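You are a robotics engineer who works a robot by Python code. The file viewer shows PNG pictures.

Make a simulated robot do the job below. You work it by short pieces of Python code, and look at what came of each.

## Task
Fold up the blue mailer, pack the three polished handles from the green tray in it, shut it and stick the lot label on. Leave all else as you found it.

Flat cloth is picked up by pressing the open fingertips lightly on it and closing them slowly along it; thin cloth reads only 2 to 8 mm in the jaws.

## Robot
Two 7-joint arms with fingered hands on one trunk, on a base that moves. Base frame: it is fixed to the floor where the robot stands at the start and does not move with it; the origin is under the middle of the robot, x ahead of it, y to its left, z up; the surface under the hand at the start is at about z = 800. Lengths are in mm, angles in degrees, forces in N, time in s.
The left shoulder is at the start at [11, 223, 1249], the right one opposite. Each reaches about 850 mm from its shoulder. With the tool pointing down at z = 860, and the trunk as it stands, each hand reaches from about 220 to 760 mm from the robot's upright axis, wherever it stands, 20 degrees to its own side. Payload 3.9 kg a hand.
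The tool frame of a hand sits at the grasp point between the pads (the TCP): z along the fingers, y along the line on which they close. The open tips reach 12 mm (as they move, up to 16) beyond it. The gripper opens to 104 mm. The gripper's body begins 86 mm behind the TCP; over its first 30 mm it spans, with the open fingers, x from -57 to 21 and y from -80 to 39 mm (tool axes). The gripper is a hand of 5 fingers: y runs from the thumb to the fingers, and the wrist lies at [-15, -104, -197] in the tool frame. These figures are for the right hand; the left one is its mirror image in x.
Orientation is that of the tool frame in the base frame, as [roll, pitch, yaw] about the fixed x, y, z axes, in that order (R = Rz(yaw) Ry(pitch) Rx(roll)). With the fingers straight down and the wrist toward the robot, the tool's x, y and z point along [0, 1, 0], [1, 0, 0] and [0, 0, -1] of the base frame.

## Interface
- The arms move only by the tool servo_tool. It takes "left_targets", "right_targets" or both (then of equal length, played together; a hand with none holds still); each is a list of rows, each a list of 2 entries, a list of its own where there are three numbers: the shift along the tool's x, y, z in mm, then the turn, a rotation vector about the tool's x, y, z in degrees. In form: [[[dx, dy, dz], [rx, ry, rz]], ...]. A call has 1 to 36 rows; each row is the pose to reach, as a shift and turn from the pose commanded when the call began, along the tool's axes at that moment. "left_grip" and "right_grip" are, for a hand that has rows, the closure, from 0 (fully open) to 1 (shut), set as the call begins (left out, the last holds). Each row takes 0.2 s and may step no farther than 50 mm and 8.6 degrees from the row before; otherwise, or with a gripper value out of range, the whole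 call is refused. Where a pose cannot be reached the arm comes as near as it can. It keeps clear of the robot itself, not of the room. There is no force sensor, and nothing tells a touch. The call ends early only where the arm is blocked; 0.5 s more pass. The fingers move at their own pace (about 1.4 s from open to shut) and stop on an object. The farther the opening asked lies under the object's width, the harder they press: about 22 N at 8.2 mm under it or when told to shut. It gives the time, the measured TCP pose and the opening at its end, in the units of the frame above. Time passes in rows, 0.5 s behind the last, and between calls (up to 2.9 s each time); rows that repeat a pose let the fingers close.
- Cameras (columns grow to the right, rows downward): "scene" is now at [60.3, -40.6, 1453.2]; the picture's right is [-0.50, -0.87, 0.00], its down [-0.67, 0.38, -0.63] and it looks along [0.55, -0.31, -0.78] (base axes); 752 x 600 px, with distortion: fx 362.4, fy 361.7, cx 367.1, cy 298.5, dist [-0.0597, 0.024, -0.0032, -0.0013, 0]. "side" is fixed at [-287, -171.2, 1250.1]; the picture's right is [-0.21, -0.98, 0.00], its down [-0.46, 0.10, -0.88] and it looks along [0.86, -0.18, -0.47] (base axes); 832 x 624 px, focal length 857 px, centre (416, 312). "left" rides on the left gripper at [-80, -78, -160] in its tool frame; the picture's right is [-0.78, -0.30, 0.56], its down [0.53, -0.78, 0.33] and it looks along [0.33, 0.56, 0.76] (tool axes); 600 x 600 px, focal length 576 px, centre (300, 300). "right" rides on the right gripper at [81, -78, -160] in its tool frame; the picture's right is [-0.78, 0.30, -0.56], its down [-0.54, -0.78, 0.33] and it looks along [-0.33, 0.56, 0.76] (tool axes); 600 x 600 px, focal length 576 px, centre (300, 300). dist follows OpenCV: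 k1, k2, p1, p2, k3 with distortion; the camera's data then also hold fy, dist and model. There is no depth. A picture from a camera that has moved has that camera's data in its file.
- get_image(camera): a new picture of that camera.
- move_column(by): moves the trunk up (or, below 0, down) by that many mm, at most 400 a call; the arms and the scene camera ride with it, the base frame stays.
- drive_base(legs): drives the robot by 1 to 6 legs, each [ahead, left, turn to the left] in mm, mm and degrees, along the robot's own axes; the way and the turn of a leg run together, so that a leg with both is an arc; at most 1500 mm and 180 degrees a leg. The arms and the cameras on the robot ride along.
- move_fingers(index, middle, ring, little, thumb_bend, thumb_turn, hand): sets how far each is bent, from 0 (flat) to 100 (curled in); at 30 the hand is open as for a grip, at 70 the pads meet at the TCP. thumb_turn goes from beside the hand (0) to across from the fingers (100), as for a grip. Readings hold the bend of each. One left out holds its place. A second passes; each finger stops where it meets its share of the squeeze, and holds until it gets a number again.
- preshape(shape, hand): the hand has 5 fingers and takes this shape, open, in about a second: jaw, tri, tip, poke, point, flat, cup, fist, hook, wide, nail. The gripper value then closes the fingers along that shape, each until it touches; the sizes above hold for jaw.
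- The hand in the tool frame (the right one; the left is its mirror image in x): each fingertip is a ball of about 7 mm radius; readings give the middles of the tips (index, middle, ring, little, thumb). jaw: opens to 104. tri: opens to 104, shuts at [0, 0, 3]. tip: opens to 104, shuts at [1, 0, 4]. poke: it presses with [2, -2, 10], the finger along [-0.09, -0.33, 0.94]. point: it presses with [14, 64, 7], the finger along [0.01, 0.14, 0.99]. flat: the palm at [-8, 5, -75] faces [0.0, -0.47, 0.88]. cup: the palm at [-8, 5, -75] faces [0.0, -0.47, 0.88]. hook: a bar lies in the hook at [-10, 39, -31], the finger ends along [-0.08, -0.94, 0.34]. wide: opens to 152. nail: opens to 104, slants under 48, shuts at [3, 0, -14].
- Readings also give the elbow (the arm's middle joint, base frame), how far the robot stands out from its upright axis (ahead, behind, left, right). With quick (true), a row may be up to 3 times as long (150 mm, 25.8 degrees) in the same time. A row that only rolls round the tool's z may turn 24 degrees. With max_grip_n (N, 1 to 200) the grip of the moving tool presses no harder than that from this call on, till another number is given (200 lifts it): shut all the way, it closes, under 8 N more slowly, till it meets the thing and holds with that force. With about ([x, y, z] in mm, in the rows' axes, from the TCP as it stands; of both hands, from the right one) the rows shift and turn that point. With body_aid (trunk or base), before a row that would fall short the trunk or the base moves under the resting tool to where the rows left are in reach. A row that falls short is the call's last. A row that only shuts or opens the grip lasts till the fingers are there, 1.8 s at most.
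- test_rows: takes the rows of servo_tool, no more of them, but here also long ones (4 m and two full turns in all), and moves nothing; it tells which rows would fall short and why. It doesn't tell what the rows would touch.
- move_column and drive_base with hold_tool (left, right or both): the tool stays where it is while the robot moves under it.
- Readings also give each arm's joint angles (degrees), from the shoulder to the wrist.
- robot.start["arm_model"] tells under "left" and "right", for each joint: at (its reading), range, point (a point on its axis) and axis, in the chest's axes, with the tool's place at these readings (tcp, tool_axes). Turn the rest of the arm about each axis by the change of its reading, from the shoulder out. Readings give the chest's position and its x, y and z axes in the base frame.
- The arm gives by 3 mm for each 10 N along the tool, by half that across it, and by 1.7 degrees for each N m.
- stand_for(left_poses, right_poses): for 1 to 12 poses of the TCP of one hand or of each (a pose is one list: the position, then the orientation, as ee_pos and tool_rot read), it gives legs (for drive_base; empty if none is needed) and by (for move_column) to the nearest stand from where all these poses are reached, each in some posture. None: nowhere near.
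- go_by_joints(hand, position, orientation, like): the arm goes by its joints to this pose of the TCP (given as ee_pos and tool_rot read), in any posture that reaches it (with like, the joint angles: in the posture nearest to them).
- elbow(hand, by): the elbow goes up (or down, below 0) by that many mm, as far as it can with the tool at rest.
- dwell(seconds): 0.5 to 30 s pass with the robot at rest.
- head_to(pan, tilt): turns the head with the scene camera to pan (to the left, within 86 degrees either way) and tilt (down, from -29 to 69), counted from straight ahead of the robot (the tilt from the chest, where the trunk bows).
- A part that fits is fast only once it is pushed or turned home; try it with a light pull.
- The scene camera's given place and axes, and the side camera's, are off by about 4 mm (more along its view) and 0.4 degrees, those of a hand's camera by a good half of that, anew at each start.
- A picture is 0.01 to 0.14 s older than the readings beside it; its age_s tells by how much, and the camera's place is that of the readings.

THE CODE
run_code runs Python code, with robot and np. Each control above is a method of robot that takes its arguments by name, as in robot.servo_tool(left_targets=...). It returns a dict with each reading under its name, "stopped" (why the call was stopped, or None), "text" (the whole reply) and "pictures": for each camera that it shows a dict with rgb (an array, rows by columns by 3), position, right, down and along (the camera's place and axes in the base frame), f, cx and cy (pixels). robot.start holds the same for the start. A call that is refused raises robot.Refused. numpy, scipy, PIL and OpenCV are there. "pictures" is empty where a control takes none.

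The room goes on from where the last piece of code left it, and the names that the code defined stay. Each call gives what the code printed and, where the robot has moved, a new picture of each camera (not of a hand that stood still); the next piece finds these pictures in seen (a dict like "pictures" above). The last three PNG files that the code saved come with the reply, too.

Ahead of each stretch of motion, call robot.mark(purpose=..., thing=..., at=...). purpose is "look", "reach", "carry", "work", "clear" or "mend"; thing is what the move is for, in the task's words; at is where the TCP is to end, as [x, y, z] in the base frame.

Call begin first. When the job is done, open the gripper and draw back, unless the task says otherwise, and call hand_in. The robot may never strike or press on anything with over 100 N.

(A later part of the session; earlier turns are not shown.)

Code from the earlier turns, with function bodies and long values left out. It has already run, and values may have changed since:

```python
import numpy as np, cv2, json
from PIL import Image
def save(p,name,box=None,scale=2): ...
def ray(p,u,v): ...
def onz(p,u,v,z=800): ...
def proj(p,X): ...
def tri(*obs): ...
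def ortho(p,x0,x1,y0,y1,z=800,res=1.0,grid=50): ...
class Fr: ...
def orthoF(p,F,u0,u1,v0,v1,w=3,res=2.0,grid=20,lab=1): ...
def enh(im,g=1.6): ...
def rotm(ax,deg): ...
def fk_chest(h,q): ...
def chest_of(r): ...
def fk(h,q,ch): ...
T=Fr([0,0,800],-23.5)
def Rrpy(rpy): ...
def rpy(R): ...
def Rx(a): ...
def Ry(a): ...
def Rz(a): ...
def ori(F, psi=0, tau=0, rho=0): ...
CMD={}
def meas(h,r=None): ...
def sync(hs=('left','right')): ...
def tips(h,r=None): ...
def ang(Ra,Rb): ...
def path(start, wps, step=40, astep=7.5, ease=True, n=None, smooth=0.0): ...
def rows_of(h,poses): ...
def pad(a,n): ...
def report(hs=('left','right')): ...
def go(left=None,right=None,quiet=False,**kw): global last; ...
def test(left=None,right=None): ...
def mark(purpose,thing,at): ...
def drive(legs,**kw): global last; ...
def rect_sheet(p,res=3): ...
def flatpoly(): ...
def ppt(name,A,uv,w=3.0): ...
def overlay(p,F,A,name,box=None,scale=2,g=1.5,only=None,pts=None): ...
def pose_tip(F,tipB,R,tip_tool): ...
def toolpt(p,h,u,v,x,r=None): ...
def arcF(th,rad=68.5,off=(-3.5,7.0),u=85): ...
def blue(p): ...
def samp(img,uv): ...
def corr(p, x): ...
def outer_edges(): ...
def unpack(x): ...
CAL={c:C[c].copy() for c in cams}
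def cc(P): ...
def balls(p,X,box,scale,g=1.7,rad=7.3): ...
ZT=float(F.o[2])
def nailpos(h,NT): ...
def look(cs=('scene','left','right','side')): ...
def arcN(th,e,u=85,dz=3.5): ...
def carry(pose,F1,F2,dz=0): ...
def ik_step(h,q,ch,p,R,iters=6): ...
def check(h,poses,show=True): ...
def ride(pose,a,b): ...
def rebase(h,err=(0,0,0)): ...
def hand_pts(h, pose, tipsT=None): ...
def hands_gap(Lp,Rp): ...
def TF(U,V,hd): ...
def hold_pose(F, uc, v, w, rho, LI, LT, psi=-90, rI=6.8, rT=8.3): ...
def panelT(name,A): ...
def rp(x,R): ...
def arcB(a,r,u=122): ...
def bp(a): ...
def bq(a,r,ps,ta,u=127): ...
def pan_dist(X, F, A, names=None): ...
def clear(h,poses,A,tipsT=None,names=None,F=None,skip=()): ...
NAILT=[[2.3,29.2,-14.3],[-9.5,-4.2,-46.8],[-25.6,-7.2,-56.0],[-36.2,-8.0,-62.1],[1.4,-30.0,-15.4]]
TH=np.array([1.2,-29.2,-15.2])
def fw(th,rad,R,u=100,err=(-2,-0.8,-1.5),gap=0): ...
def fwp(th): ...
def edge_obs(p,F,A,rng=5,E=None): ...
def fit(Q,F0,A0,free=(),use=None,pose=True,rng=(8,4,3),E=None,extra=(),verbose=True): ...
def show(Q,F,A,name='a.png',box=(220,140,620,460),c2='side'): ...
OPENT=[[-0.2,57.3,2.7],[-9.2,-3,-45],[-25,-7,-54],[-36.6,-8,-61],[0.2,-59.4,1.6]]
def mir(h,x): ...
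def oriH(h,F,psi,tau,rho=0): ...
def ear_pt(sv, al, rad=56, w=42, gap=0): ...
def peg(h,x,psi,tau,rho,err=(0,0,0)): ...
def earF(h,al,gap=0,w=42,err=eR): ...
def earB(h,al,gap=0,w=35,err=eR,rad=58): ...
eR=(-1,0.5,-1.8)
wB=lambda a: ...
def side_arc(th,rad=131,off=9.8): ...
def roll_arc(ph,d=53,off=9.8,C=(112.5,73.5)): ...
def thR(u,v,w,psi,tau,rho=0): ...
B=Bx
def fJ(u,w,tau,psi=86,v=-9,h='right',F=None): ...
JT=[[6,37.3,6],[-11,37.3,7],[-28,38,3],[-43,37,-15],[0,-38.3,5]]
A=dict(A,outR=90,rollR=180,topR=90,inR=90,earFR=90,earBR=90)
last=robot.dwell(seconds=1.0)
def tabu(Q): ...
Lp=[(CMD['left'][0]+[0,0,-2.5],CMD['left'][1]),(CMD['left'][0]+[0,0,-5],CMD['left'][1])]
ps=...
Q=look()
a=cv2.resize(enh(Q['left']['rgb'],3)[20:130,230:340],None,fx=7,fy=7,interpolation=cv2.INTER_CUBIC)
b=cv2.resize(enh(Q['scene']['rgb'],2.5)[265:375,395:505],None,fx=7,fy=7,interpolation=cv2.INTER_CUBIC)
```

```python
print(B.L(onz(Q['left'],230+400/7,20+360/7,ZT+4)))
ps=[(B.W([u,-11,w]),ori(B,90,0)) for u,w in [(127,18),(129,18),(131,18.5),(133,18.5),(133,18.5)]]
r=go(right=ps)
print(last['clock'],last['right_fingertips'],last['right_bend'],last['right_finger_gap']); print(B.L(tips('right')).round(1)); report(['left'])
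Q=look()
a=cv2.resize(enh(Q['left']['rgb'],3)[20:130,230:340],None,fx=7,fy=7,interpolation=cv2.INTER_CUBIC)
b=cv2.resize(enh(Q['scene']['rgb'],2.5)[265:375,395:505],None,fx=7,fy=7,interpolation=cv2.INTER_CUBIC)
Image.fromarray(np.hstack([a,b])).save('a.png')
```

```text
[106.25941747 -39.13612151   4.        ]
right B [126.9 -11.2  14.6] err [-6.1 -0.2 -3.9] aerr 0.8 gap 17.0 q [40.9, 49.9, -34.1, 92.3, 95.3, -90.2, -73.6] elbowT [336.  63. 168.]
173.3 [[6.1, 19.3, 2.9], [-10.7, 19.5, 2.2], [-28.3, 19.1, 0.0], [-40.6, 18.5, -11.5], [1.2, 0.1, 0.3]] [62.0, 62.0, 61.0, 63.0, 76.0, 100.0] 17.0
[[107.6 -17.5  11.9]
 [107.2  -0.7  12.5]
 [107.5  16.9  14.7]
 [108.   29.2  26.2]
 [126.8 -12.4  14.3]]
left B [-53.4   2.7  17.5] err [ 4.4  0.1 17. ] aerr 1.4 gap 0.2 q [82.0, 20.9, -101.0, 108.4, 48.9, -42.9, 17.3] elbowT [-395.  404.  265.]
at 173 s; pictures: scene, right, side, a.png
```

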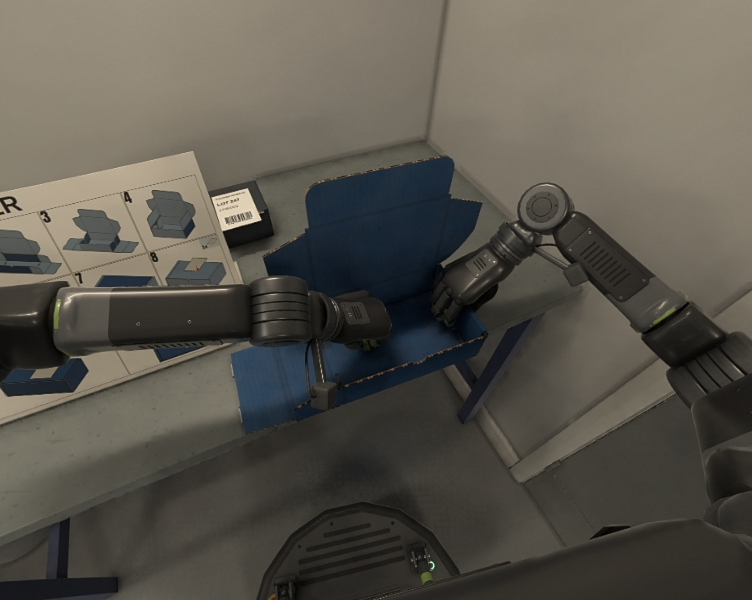

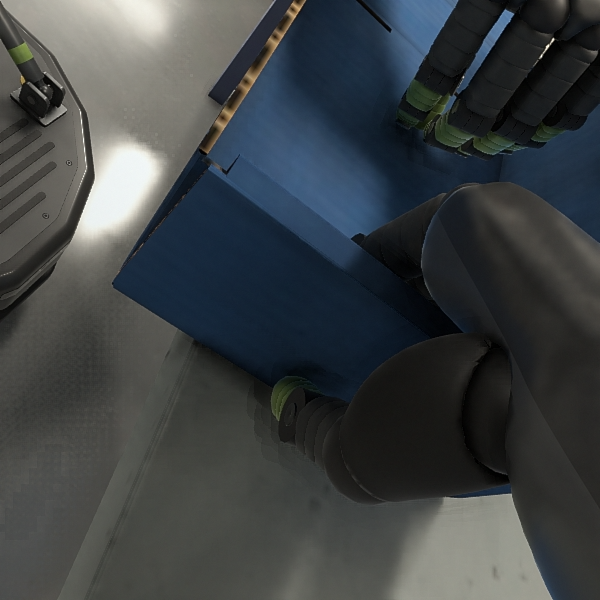

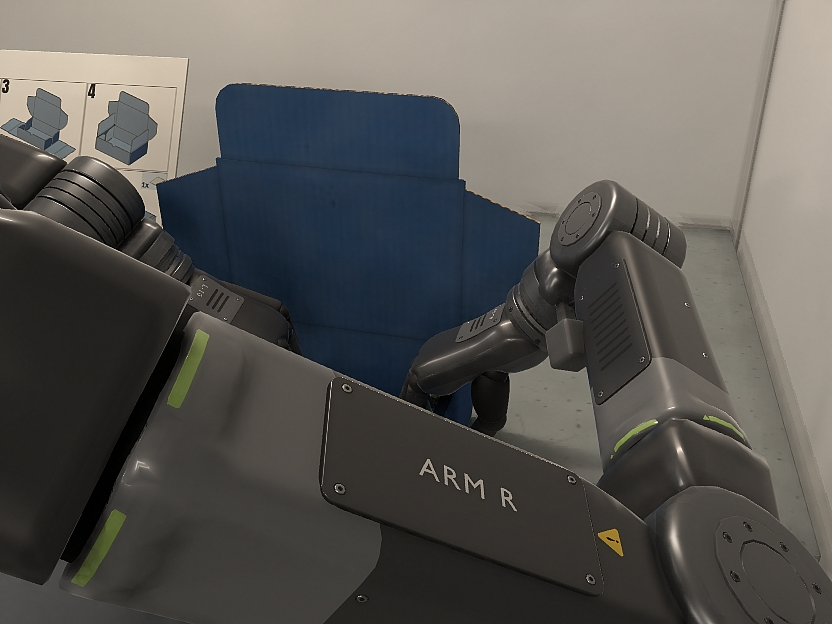

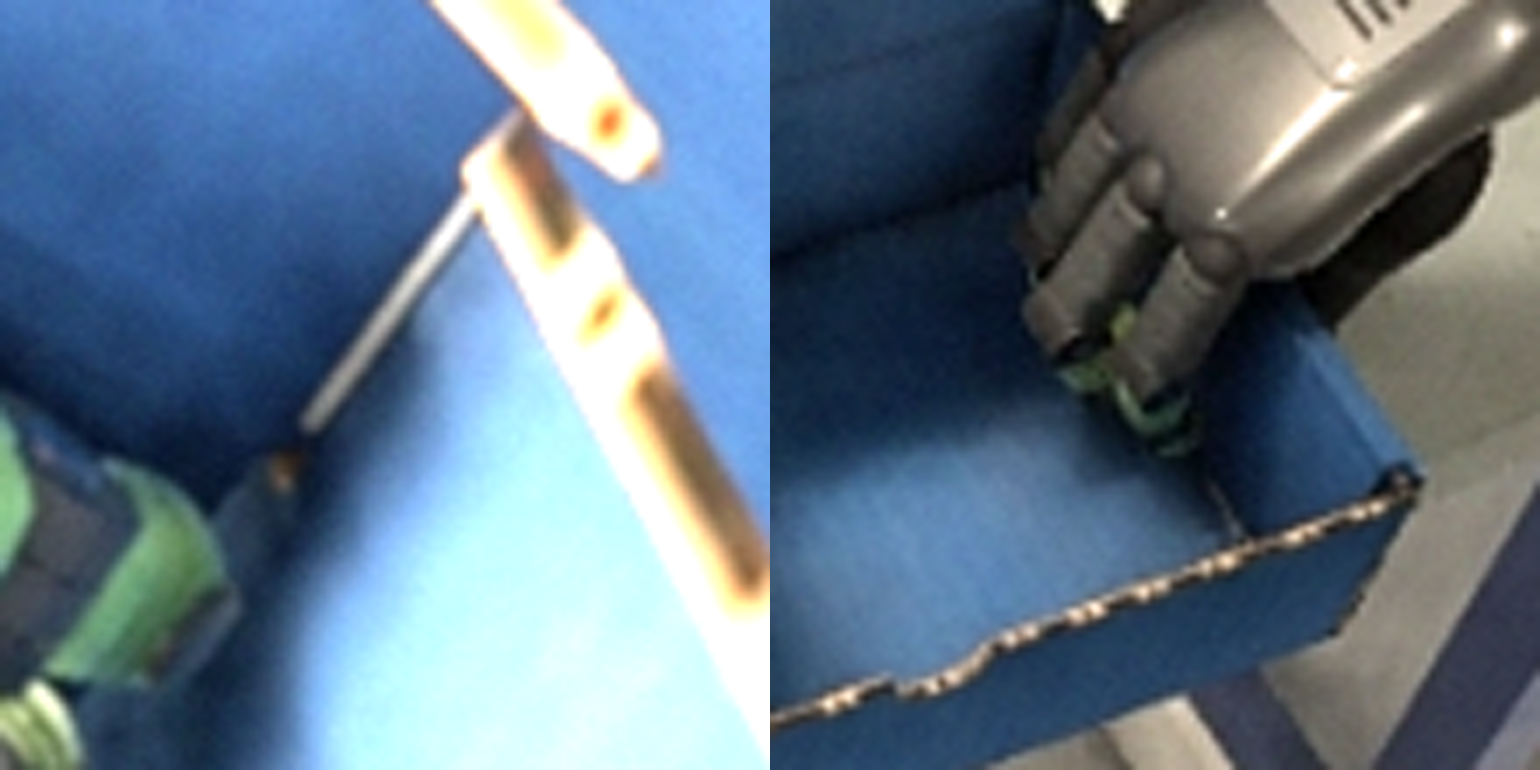

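```python
for nm,uv in [('bar end',(230+311/7-.5,20+422/7-.5)),('bar mid',(230+392/7-.5,20+310/7-.5)),('slot end',(230+283/7-.5,20+470/7-.5))]:
    print(nm,[B.L(onz(Q['left'],*uv,ZT+w)).round(1) for w in (2,3,4.2)])
Bx,Ax=fit(Q,B,dict(A,back=90,lid=1.6,front=89),free=('back','front','lid'),use=['scene','right','left','side'],rng=(8,5,4,3))
print(T.L(Bx.o),Bx.hd)
Image.fromarray(np.hstack([overlay(Q['scene'],Bx,Ax,None,(220,140,560,400),600/260,2)[:600],overlay(Q['right'],Bx,Ax,None,None,1,2,only=['outR','topR','inR','front','floor','slotLa','slotLb']),overlay(Q['left'],Bx,Ax,None,None,1,2,only=['front','floor','slotLb','slotRa','slotRb'])])).save('a.png')
```

```text
bar end [array([120.1, -30.4,   2. ]), array([118.3, -30.9,   3. ]), array([116.1, -31.6,   4.2])]
bar mid [array([120.1, -40.1,   2. ]), array([118.3, -40.6,   3. ]), array([116.2, -41.2,   4.2])]
slot end [array([119.3, -26.6,   2. ]), array([117.5, -27.2,   3. ]), array([115.4, -27.9,   4.2])]
shift [ 1.62 -1.27 -0.62] {'back': 90.5, 'front': 86.1, 'lid': -0.3} {'scene': 125, 'right': 10, 'left': 33, 'side': 53} med 0.58
[ 69.49855701 369.78952265  -1.58637419] -28.057907034145906
at 173 s; pictures: a.png
```

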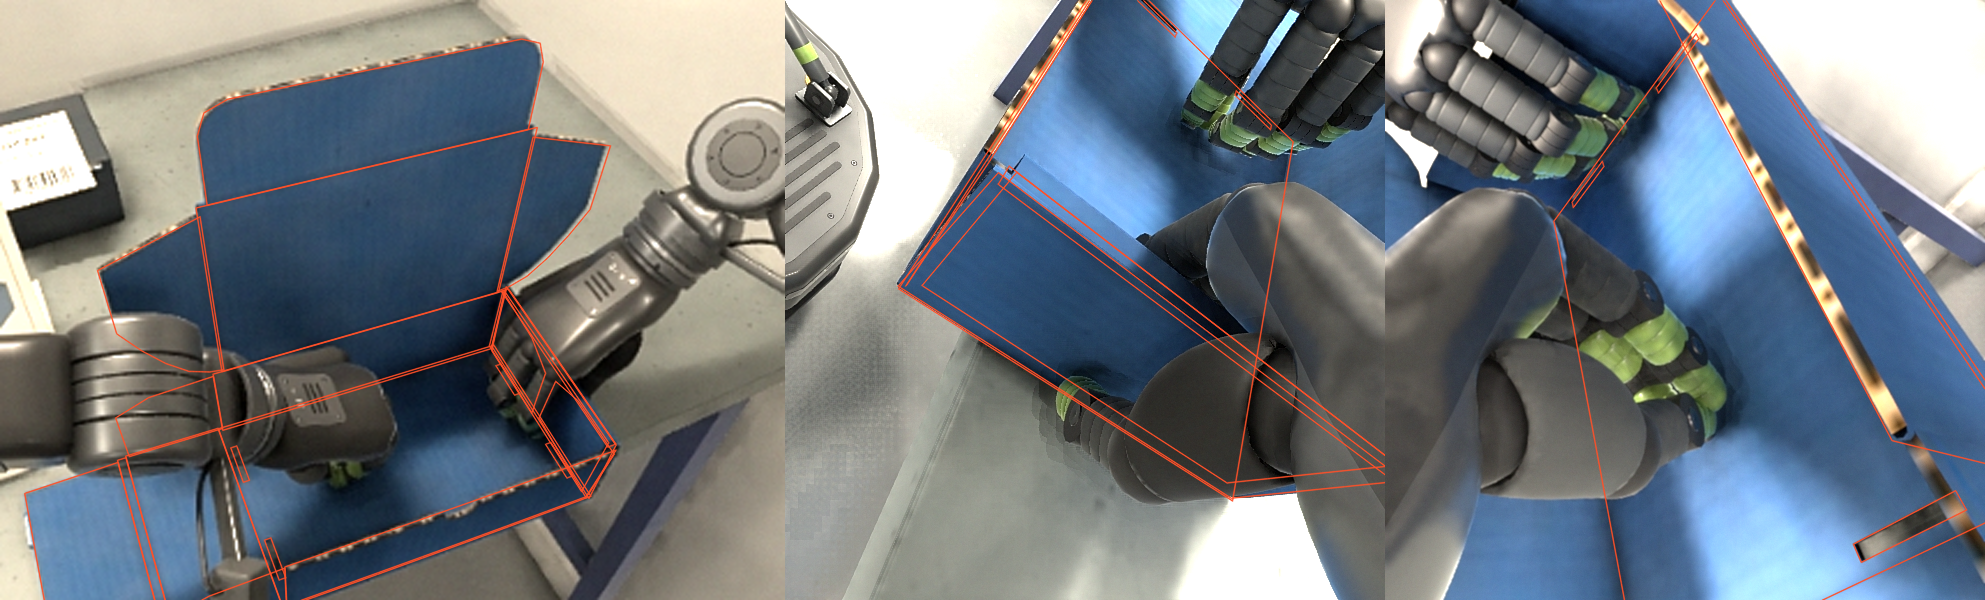

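```python
ps=[(B.W([u,-11,w]),ori(B,90,t)) for u,w,t in [(131,15,1),(129.5,12,2),(129,11,2)]]
r=go(right=ps)
print(last['clock'],last['right_fingertips'],last['right_bend'],last['right_finger_gap']); print(B.L(tips('right')).round(1)); report(['left'])
Q=look()
a=cv2.resize(enh(Q['left']['rgb'],3)[20:130,230:340],None,fx=7,fy=7,interpolation=cv2.INTER_CUBIC)
b=cv2.resize(enh(Q['scene']['rgb'],2.5)[265:375,395:505],None,fx=7,fy=7,interpolation=cv2.INTER_CUBIC)
Image.fromarray(np.hstack([a,b])).save('a.png')
```

```text
right B [124.3 -10.5  14.5] err [-4.7  0.5  3.5] aerr 1.0 gap 16.4 q [41.4, 49.5, -34.9, 93.2, 93.5, -90.2, -72.1] elbowT [334.  64. 170.]
174.2 [[6.2, 17.2, 2.9], [-11.2, 16.6, 1.2], [-27.0, 16.4, -1.0], [-42.1, 16.5, -13.1], [1.5, -2.3, 0.4]] [63.0, 64.0, 63.0, 65.0, 75.0, 100.0] 16.4
[[107.2 -16.9  11.2]
 [107.6   0.6  12.9]
 [107.6  16.4  15.1]
 [107.1  31.4  27.2]
 [126.6 -12.   14.1]]
left B [-52.    3.   16.8] err [ 5.8  0.4 16.3] aerr 1.4 gap 0.2 q [81.9, 21.0, -101.0, 108.3, 48.8, -42.8, 17.2] elbowT [-395.  404.  265.]
at 174 s; pictures: scene, side, a.png
```

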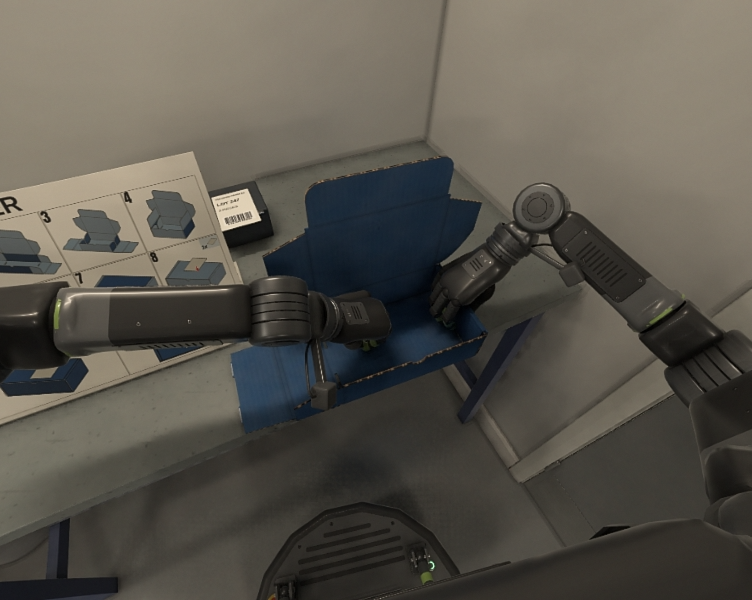

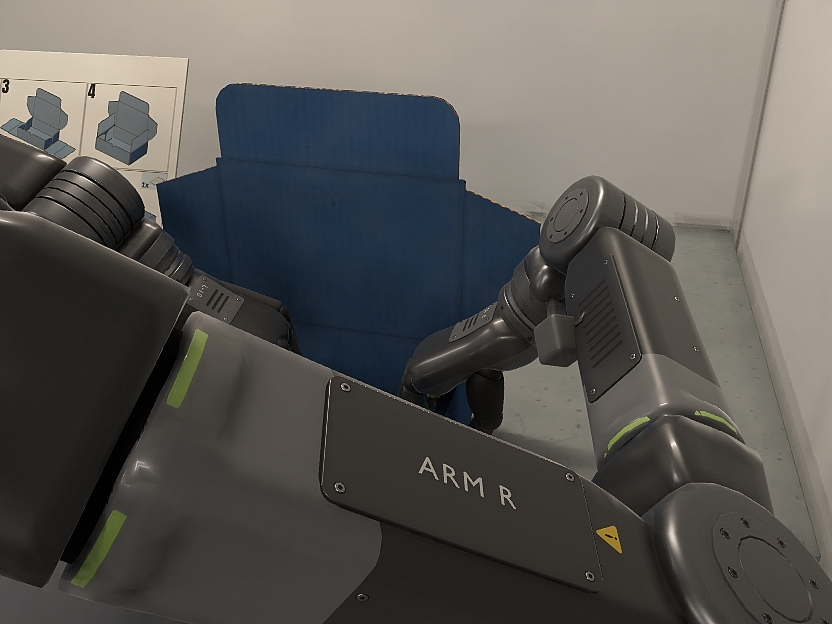

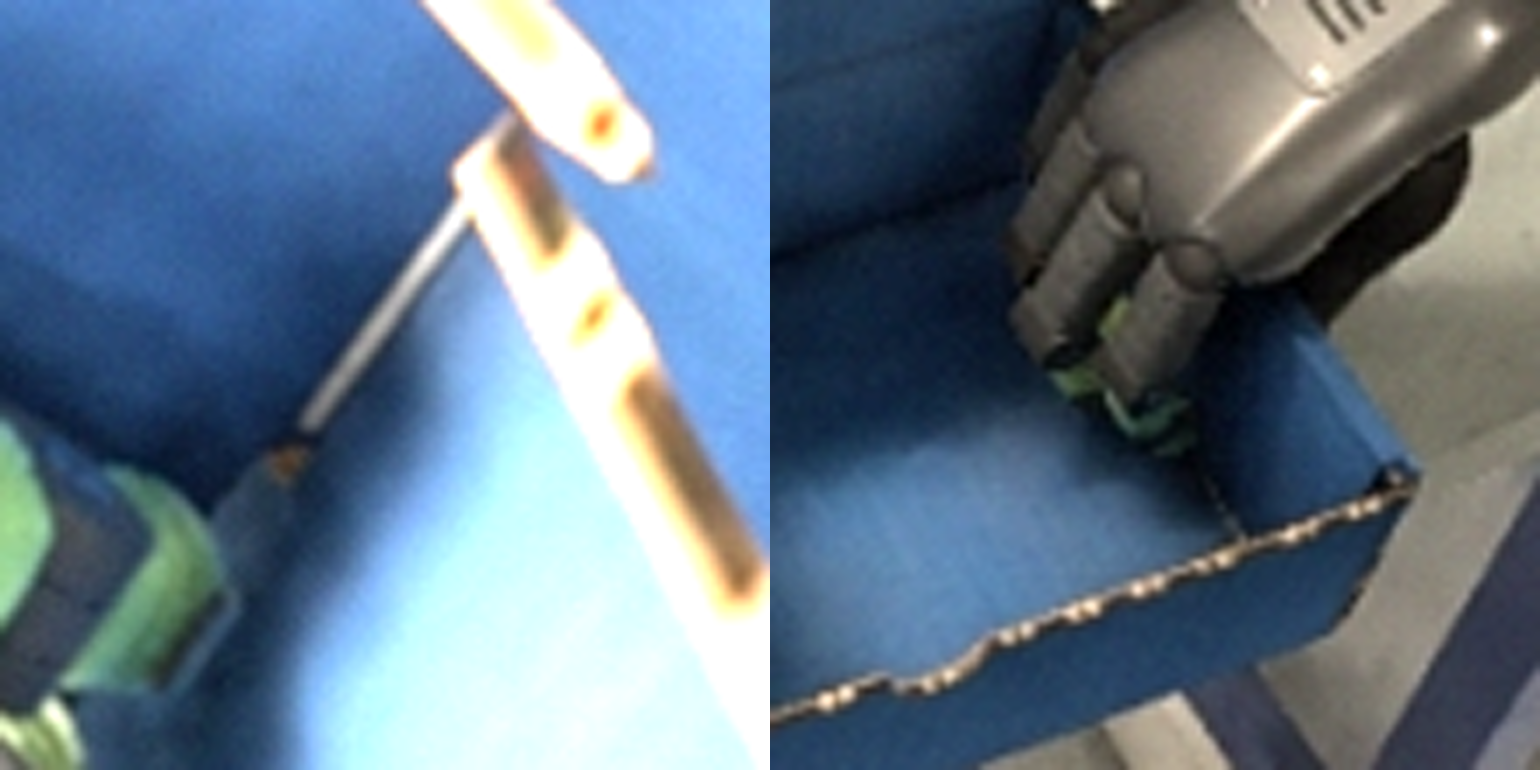

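```python
def avg(c,n=6):
    ps=[robot.get_image(camera=c)['pictures'][c] for _ in range(n)]
    p=corr(ps[0],CAL[c]); p=dict(p); p['rgb']=np.mean([q['rgb'].astype(float) for q in ps],0).round().astype(np.uint8); p['f32']=np.mean([q['rgb'].astype(float) for q in ps],0); return p
Lc=avg('left'); Sc=avg('scene')
g=lambda im,k: np.clip(255*(im*k/255)**0.7,0,255).astype(np.uint8)
a=cv2.resize(g(Lc['f32'],3)[50:110,245:305],None,fx=13,fy=13,interpolation=cv2.INTER_CUBIC)
b=cv2.resize(g(Sc['f32'],2.5)[305:365,435:495],None,fx=13,fy=13,interpolation=cv2.INTER_CUBIC)
Bs,As=fit({'scene':Sc},Bx,Ax,free=('back','front'),rng=(4,3))
for X in [[112.5,-28,3.5],[112.5,-45,3.5],[105,-28,3.5],[105,-45,3.5],[119,-77,73.5],[112.5,-73,75]]:
    uv=(proj(Sc,Bs.W(X))-[435,305]+0.5)*13; cv2.drawMarker(b,tuple(int(x) for x in uv),(255,0,255),0,12,1)
Image.fromarray(np.hstack([a,b])).save('a.png')
```

```text
shift [-0.02  0.66  0.25] {'back': 90.8, 'front': 84.9} {'scene': 129} med 0.3
at 174 s; pictures: a.png
```

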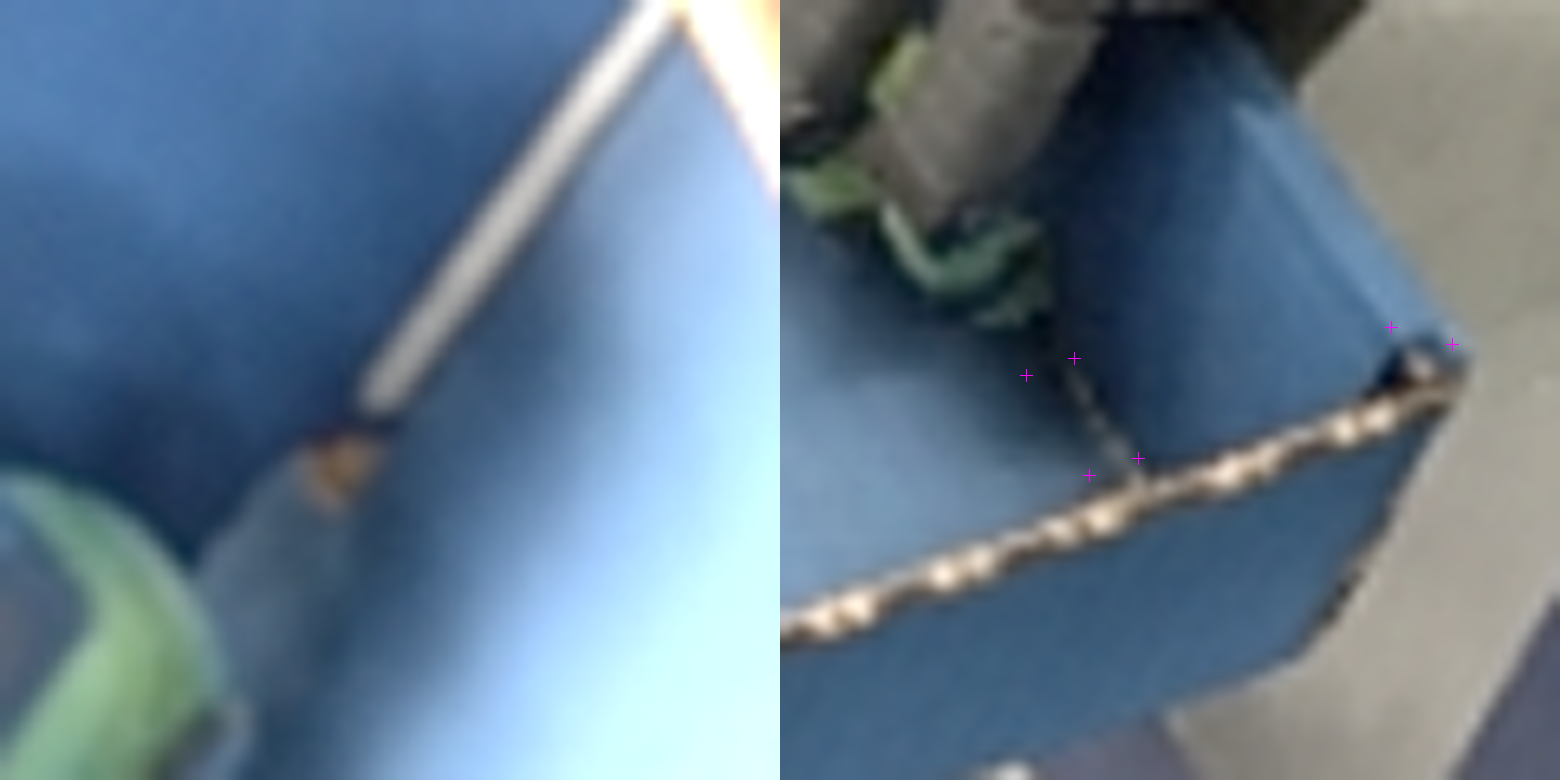

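```python
B=Bx; A=Ax
ps=[(B.W([u,-10,w]),ori(B,90,t)) for u,w,t in [(124,15,1),(121,17,0),(119,18,0),(118,19,0)]]
mark('clear','right side wall',ps[-1][0])
r=go(right=ps,right_grip=0.66)
print(last['clock'],last['right_fingertips'],last['right_bend'],last['right_finger_gap']); print(B.L(tips('right')).round(1)); report(['left'])
Q=look()
a=cv2.resize(enh(Q['left']['rgb'],3)[20:130,230:340],None,fx=7,fy=7,interpolation=cv2.INTER_CUBIC)
b=cv2.resize(enh(Q['scene']['rgb'],2.5)[265:375,395:505],None,fx=7,fy=7,interpolation=cv2.INTER_CUBIC)
Image.fromarray(np.hstack([a,b])).save('a.png')
```

```text
right B [117.  -10.1  17.4] err [-1.  -0.1 -1.6] aerr 0.4 gap 37.5 q [40.3, 49.9, -34.1, 94.7, 94.2, -89.0, -70.8] elbowT [333.  60. 167.]
175.5 [[6.1, 27.5, 4.7], [-10.8, 25.5, 4.4], [-27.1, 26.6, 0.2], [-43.9, 26.9, -13.2], [-0.5, -26.6, 2.9]] [54.0, 56.0, 56.0, 57.0, 56.0, 100.0] 37.5
[[ 89.5 -16.2  12.6]
 [ 91.5   0.7  13.1]
 [ 90.3  17.   17.4]
 [ 90.   33.7  30.9]
 [143.6  -9.5  14.5]]
left B [-53.1   3.8  16.7] err [ 6.3  0.6 16.2] aerr 1.2 gap 0.2 q [82.0, 21.0, -101.0, 108.5, 48.9, -43.0, 17.3] elbowT [-394.  409.  262.]
at 176 s; pictures: scene, right, side, a.png
```

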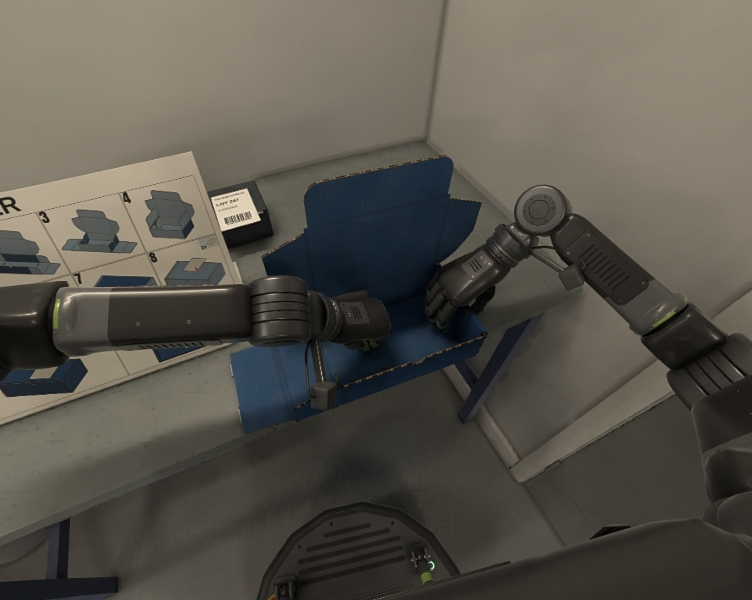

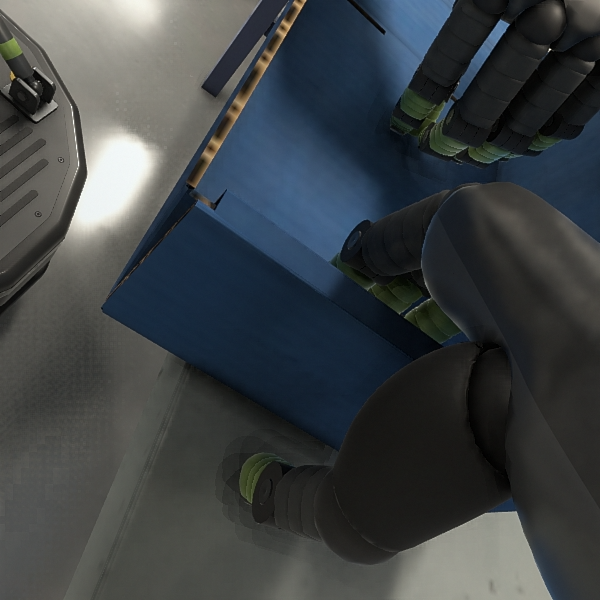

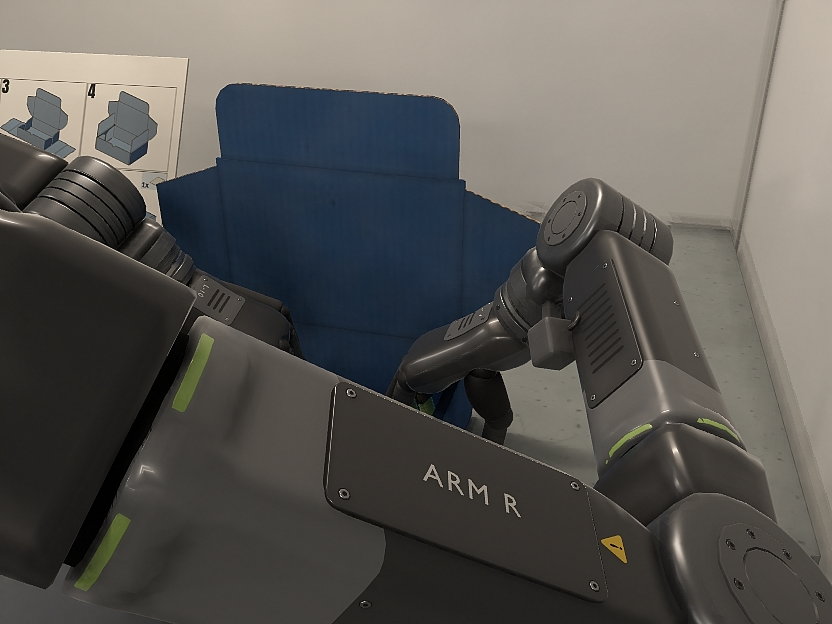

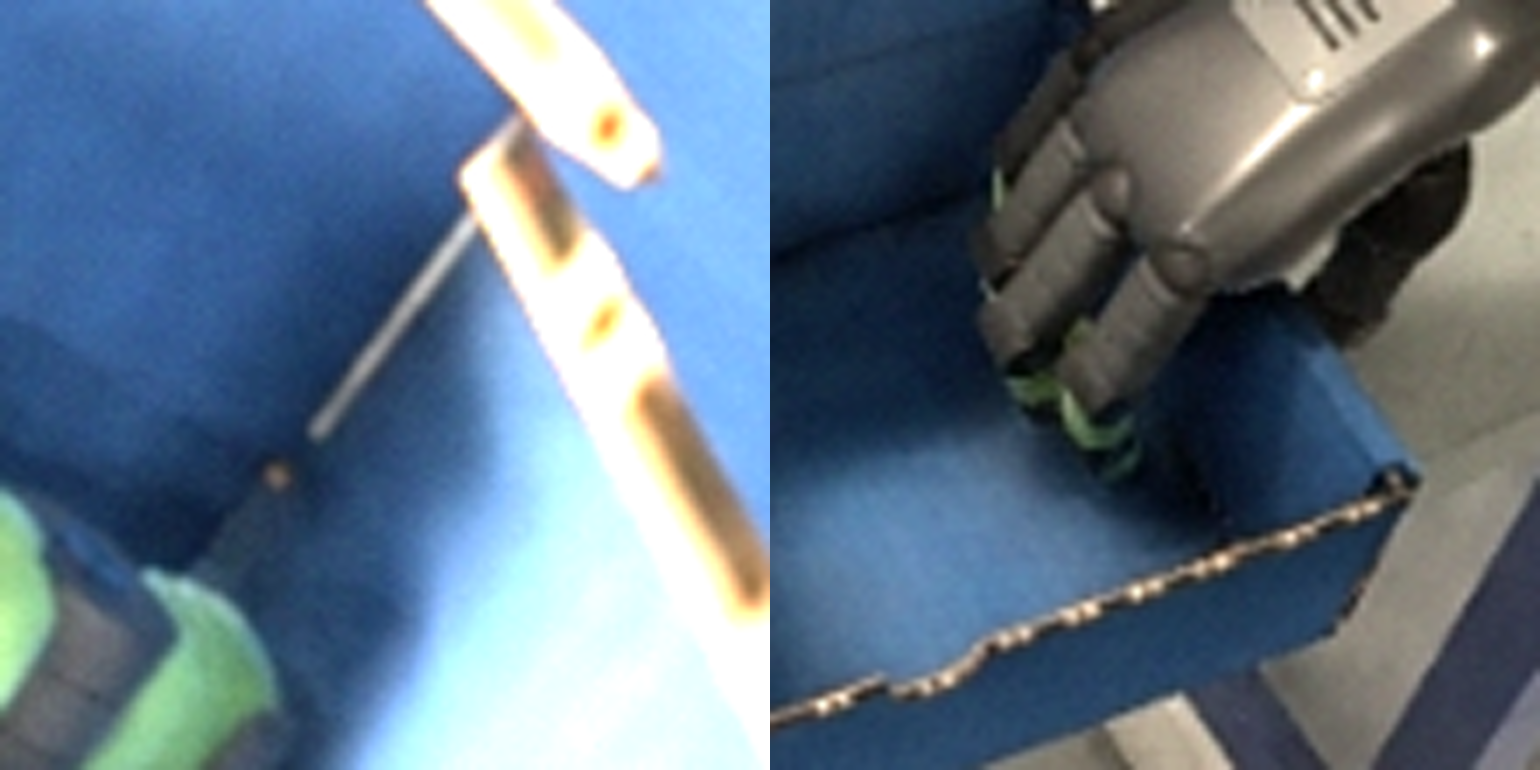

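```python
A=dict(A,back=90.5,front=86,lid=0,outR=90,rollR=180,topR=90,inR=90,earFR=90,earBR=90)
def rotF(F,piv,d):
    P=F.W([piv[0],piv[1],0]); return Fr(P+Rz(d)@(F.o-P),F.hd+d)
B2=rotF(B,(105,5),5.0)
def edge_v(F,u):
    vs=np.linspace(-150,50,401); X=T.L(F.W(np.c_[np.full(401,u),vs,np.zeros(401)])); return vs[np.argmin(abs(X[:,1]-(317.5-0.0115*X[:,0])))]
print([ (u,edge_v(B,u),edge_v(B2,u)) for u in (-250,-119,0,119)])
print(eR)
RC=[[6,2.7,2.3],[-12.5,3.4,3.7],[-27.9,3.3,-0.2],[-42.8,6.1,-12.9],[-2,-1.7,2.2]]
OPL=[list(mir('left',t)) for t in OPENT]; NAL=[list(mir('left',t)) for t in NAILT]
def gap2(Lp,Rp,LT,RT):
    g=[]
    for a in Lp:
        A_=hand_pts('left',a,LT);B_=hand_pts('right',Rp,RT)
        g.append(min((round(np.linalg.norm(c-d)-r-s_),i,j) for i,(c,r) in enumerate(A_) for j,(d,s_) in enumerate(B_)))
    return min(g)
Bold=B; B=B2
eL=np.array([0,0,2.])
def thL(u,v,w,psi,tau,rho=0): return pose_tip(B,[-u,v,w],oriH('left',B,psi,tau,rho),mir('left',TH))
FL=[earF('left',a,0,42,eL) for a in range(0,136,15)]; BL=[earB('left',a,0,33+a/15,eL) for a in range(0,136,15)]
x=roll_arc(77,53); p1end=[thL(x[0],-18,x[1],68,-35)]
x=roll_arc(60,53); p1mid=[thL(x[0],-18,x[1],68,-35)]
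p2=[fJ(60,60,-6,90,h='left'),fJ(72,13,0,90,h='left')]
JL=[list(mir('left',t)) for t in JT]
for uc,vc,psi,rho in [(35,0,90,-14),(40,0,70,-14),(45,3,45,-14),(45,5,20,-14),(50,5,45,-10),(55,5,30,-8)]:
    H=(B.W([uc,vc,15]),ori(B,psi,-2,rho))
    print((uc,vc,psi,rho),clear('right',[H],A,RC,names=['front','back','inR','topR','lid']),gap2(FL,H,OPL,RC),gap2(BL,H,OPL,RC),gap2(p1end,H,NAL,RC),gap2(p1mid,H,NAL,RC),gap2(p2,H,JL,RC))
for i,ps in enumerate(BL): print(15*i,clear('left',[ps],dict(A,earBL=15*i),OPL))
check('left',BL+FL)
B=Bold
```

```text
[(-250, np.float64(-70.0), np.float64(-39.0)), (-119, np.float64(-61.5), np.float64(-41.5)), (0, np.float64(-53.0), np.float64(-44.0)), (119, np.float64(-45.0), np.float64(-46.0))]
(-1, 0.5, -1.8)
(35, 0, 90, -14) {'inR': (12.5, 0, 14), 'topR': (16.5, 0, 13), 'back': (29.8, 0, 22), 'lid': (34.1, 0, 18), 'front': (44.3, 0, 13)} (57, 19, 15) (63, 19, 16) (17, 19, 8) (32, 19, 8) (28, 15, 15)
(40, 0, 70, -14) {'inR': (14.5, 0, 14), 'topR': (19.9, 0, 14), 'lid': (22.9, 0, 18), 'back': (23.3, 0, 18), 'front': (30.1, 0, 13)} (64, 19, 15) (62, 19, 15) (21, 19, 8) (36, 19, 8) (33, 15, 15)
(45, 3, 45, -14) {'lid': (13.1, 0, 18), 'back': (13.6, 0, 18), 'front': (21.6, 0, 13), 'inR': (25.6, 0, 14), 'topR': (30.0, 0, 14)} (77, 15, 7) (66, 19, 15) (20, 19, 7) (36, 19, 7) (43, 21, 15)
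(45, 5, 20, -14) {'lid': (13.5, 0, 18), 'back': (14.0, 0, 18), 'front': (19.9, 0, 14), 'inR': (24.9, 0, 22), 'topR': (40.6, 0, 22)} (55, 4, 10) (48, 10, 10) (20, 19, 4) (34, 19, 4) (48, 15, 4)
(50, 5, 45, -10) {'lid': (8.1, 0, 18), 'back': (8.3, 0, 18), 'inR': (18.6, 0, 14), 'topR': (23.2, 0, 14), 'front': (27.4, 0, 13)} (87, 15, 7) (73, 19, 15) (27, 19, 7) (42, 19, 7) (51, 21, 15)
(55, 5, 30, -8) {'lid': (8.2, 0, 18), 'back': (8.3, 0, 18), 'inR': (16.7, 0, 22), 'front': (24.2, 0, 14), 'topR': (28.4, 0, 14)} (87, 10, 10) (82, 10, 10) (35, 19, 7) (50, 19, 7) (63, 16, 7)
0 {'earBL': (0.3, 0, 19), 'dustL': (17.3, 0, 7), 'outL': (22.1, 0, 19), 'topL': (27.1, 0, 19), 'inL': (30.0, 0, 23)}
15 {'earBL': (0.3, 0, 19), 'outL': (22.0, 0, 19), 'earFL': (25.6, 0, 23), 'dustL': (26.5, 0, 7), 'topL': (26.5, 0, 19)}
30 {'earBL': (0.2, 0, 19), 'earFL': (12.7, 0, 23), 'outL': (23.0, 0, 19), 'topL': (27.3, 0, 23), 'inL': (27.3, 0, 23)}
45 {'earBL': (0.2, 0, 19), 'earFL': (1.3, 0, 23), 'outL': (24.0, 0, 19), 'topL': (26.5, 0, 23), 'inL': (26.7, 0, 23)}
60 {'earFL': (-7.5, 0, 23), 'earBL': (0.1, 0, 19), 'outL': (25.0, 0, 19), 'topL': (26.0, 0, 23), 'inL': (27.2, 0, 23)}
75 {'earFL': (-3.7, 0, 23), 'earBL': (0.1, 0, 19), 'outL': (25.9, 0, 23), 'topL': (27.5, 0, 23), 'inL': (30.3, 0, 23)}
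90 {'earFL': (-1.9, 0, 23), 'earBL': (0.0, 0, 19), 'outL': (25.6, 0, 23), 'floor': (27.4, 0, 19), 'topL': (30.7, 0, 23)}
105 {'earFL': (-4.3, 0, 23), 'earBL': (-0.1, 0, 19), 'outL': (24.2, 0, 23), 'floor': (28.0, 0, 19), 'topL': (35.1, 0, 23)}
120 {'earFL': (-8.3, 0, 23), 'earBL': (-0.2, 0, 19), 'outL': (22.6, 0, 23), 'front': (28.9, 0, 23), 'floor': (29.0, 0, 19)}
135 {'earBL': (-0.2, 0, 19), 'earFL': (2.0, 0, 23), 'outL': (21.8, 0, 23), 'front': (22.5, 0, 23), 'dustL': (23.3, 0, 18)}
left elbowT end [-388.  372.  174.] max U -388 worst U -44 min z 138 wrist maxU -125 reach 214..312
   q end [ 63.  19. -81. 130.  37. -95.  81.] min [  55.   19.  -86.  128.   22. -116.   81.] max [ 63.  35. -77. 148.  37. -85. 102.]
at 176 s; pictures: none, as the robot has not moved
```

```python
def fake(dz=0,ahead=0,left=0,turn=0,bow=None):
    f=dict(last); x,y,hd=last['robot x, y, heading']; Rh=Rz(hd+1e-9); R2=Rz(hd+turn+1e-9)
    c=Rh.T@(np.array(last['chest position'])-[x,y,0]); ax=Rh.T@np.array(last['chest axes']).T
    if bow is not None:
        ax=Ry(bow+1e-9); c[0]=-28+bow*3.7
    b=np.array([x,y,0])+Rh@[ahead,left,0]
    f['chest position']=list(b+R2@c+[0,0,dz]); f['chest axes']=(R2@ax).T.tolist(); f['robot x, y, heading']=[b[0],b[1],hd+turn]; return f
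def checkF(f,h,poses,start=None):
    global last
    keep=last; last=f
    try:
        st=start or (CMD[h][0]+np.array(f['chest position'])-keep['chest position'],CMD[h][1])
        o=check(h,path(st,[poses[0]])+list(poses))
    finally: last=keep
    return o
Bold=B; B=B2
arcL=[thL(*np.insert(side_arc(th,130),1,v),psi,-30) for th,v,psi in [(0,-58,30),(10,-58,32),(20,-56,36),(30,-53,41),(40,-49,46),(50,-43,51),(60,-36,56),(70,-30,60),(80,-25,63),(90,-21,66)]]
p2L=[fJ(170,125,-8,86,h='left'),fJ(125,128,-11,h='left'),fJ(81,115,-14,h='left'),fJ(61,83,-13,h='left')]+p2
H=(B.W([42,0,15]),ori(B,65,-2,-14))
for kw in [dict(dz=110,bow=0),dict(dz=110,bow=0,ahead=-80),dict(dz=0,ahead=-130)]:
    f=fake(**kw); print(kw)
    checkF(f,'left',FL+BL); checkF(f,'left',arcL+p1end+p2L); checkF(f,'right',[H])
for i,ps in enumerate(BL): print(15*i,clear('left',[ps],dict(A,earBL=15*i,earFL=93),OPL))
B=Bold
```

```text
{'dz': 110, 'bow': 0}
left elbowT end [-440.  321.  246.] max U -401 worst U -46 min z 216 wrist maxU -112 reach 284..398
   q end [ 49.  26. -91. 114.  10. -69.  81.] min [  39.   21. -102.  109.    8.  -95.   24.] max [ 75.  35. -82. 134.  44. -45.  96.]
left elbowT end [-387.  394.  392.] max U -387 worst U -47 min z 199 wrist maxU -119 reach 301..439
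   q end [  82.   19. -125.   99.   52.  -20.   31.] min [  13.   19. -125.   99.  -52.  -60.   24.] max [ 93.  49. -82. 130.  52. -19.  93.]
right elbowT end [294.  -2. 222.] max U 329 worst U 369 min z 222 wrist maxU 278 reach 427..452
   q end [ 18.  44. -37. 102.  68. -54. -57.] min [ 18.  44. -37.  96.  68. -84. -70.] max [ 34.  50. -35. 102.  93. -54. -57.]
{'dz': 110, 'bow': 0, 'ahead': -80}
left elbowT end [-442.  263.  267.] max U -420 worst U -66 min z 248 wrist maxU -125 reach 329..434
   q end [ 54.  23. -89. 100.  19. -59.  74.] min [  47.   21. -102.  100.   17.  -85.   23.] max [ 76.  32. -80. 124.  44. -44.  90.]
left elbowT end [-295.  305.  470.] max U -295 worst U -66 min z 195 wrist maxU -137 reach 353..503
   q end [  97.   -2. -154.   82.   66.   11.   42.] min [  18.   -2. -154.   82.  -42.  -51.   23.] max [109.  46. -73. 119.  66.  11.  88.]
right elbowT end [252. -13. 219.] max U 307 worst U 348 min z 219 wrist maxU 263 reach 460..494
   q end [ 30.  36. -39.  84.  72. -58. -66.] min [ 30.  36. -39.  84.  72. -85. -71.] max [ 36.  49. -35.  94.  93. -58. -66.]
{'dz': 0, 'ahead': -130}
left elbowT end [-446.  263.  219.] max U -426 worst U -74 min z 209 wrist maxU -125 reach 306..421
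   q end [ 71.  24. -84. 105.  35. -67.  69.] min [  68.   21. -101.  104.   34.  -92.   22.] max [ 80.  32. -77. 129.  49. -45.  90.]
left elbowT end [-385.  284.  381.] max U -385 worst U -74 min z 130 wrist maxU -144 reach 311..493
   q end [ 104.   13. -129.   85.  129.  -21.  -32.] min [  38.   13. -129.   85.  -21.  -61.  -34.] max [118.  48. -75. 128. 131. -10.  78.]
right elbowT end [258.  -6. 144.] max U 298 worst U 340 min z 144 wrist maxU 254 reach 460..481
   q end [ 45.  37. -37.  88.  74. -70. -57.] min [ 41.  37. -37.  88.  74. -87. -69.] max [ 45.  48. -34.  94.  92. -70. -57.]
0 {'earBL': (0.3, 0, 19), 'dustL': (17.3, 0, 7), 'outL': (22.1, 0, 19), 'topL': (27.1, 0, 19), 'inL': (30.0, 0, 23)}
15 {'earBL': (0.3, 0, 19), 'outL': (22.0, 0, 19), 'dustL': (26.5, 0, 7), 'topL': (26.5, 0, 19), 'inL': (28.2, 0, 23)}
30 {'earBL': (0.2, 0, 19), 'outL': (23.0, 0, 19), 'topL': (27.3, 0, 23), 'inL': (27.3, 0, 23), 'dustL': (32.9, 0, 15)}
45 {'earBL': (0.2, 0, 19), 'outL': (24.0, 0, 19), 'topL': (26.5, 0, 23), 'inL': (26.7, 0, 23), 'dustL': (37.8, 0, 15)}
60 {'earBL': (0.1, 0, 19), 'outL': (25.0, 0, 19), 'topL': (26.0, 0, 23), 'inL': (27.2, 0, 23), 'floor': (39.2, 0, 19)}
75 {'earBL': (0.1, 0, 19), 'outL': (25.9, 0, 23), 'topL': (27.5, 0, 23), 'inL': (30.3, 0, 23), 'floor': (31.7, 0, 19)}
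90 {'earBL': (0.0, 0, 19), 'earFL': (20.9, 0, 19), 'outL': (25.6, 0, 23), 'floor': (27.4, 0, 19), 'topL': (30.7, 0, 23)}
105 {'earBL': (-0.1, 0, 19), 'earFL': (18.8, 0, 19), 'outL': (24.2, 0, 23), 'floor': (28.0, 0, 19), 'topL': (35.1, 0, 23)}
120 {'earBL': (-0.2, 0, 19), 'earFL': (22.0, 0, 20), 'outL': (22.6, 0, 23), 'front': (28.9, 0, 23), 'floor': (29.0, 0, 19)}
135 {'earBL': (-0.2, 0, 19), 'earFL': (15.9, 0, 20), 'outL': (21.8, 0, 23), 'front': (22.5, 0, 23), 'dustL': (23.3, 0, 18)}
at 176 s; pictures: none, as the robot has not moved
```

```python
mark('clear','mailer (change hands)',CMD['right'][0]+[0,0,110])
last=robot.move_column(by=110); print(last['stopped'],last['chest position'],last['chest axes'])
for h in CMD: CMD[h]=(CMD[h][0]+[0,0,110],CMD[h][1])
report()
Q=look()
Bx,Ax=fit(Q,B,A,free=('back','front','lid','outR'),use=['scene','right','left','side'],rng=(8,5,4,3))
show(Q,Bx,Ax,box=(230,170,590,460))
```

```text
None [45.4, 161.0, 1248.4] [[0.7956, -0.6058, -0.0051], [0.6058, 0.7956, 0.0013], [0.0033, -0.0041, 1.0]]
left B [-56.5   4.2 111.3] err [2.9 1.  0.8] aerr 0.3 gap 0.2 q [60.9, 20.9, -82.9, 103.5, 49.3, -53.2, -1.2] elbowT [-406.  358.  299.]
right B [116.7  -7.2 125.8] err [-1.3  2.8 -3.2] aerr 0.3 gap 36.1 q [36.7, 44.7, -30.4, 89.8, 90.0, -93.1, -72.7] elbowT [311.  60. 266.]
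shift [-0.12 -1.36 -0.1 ] {'back': 90.6, 'front': 87.0, 'lid': -0.4, 'outR': 96.5} {'scene': 131, 'right': 21, 'left': 32, 'side': 71} med 0.65
at 178 s; pictures: scene, right, left, side, a.png
```

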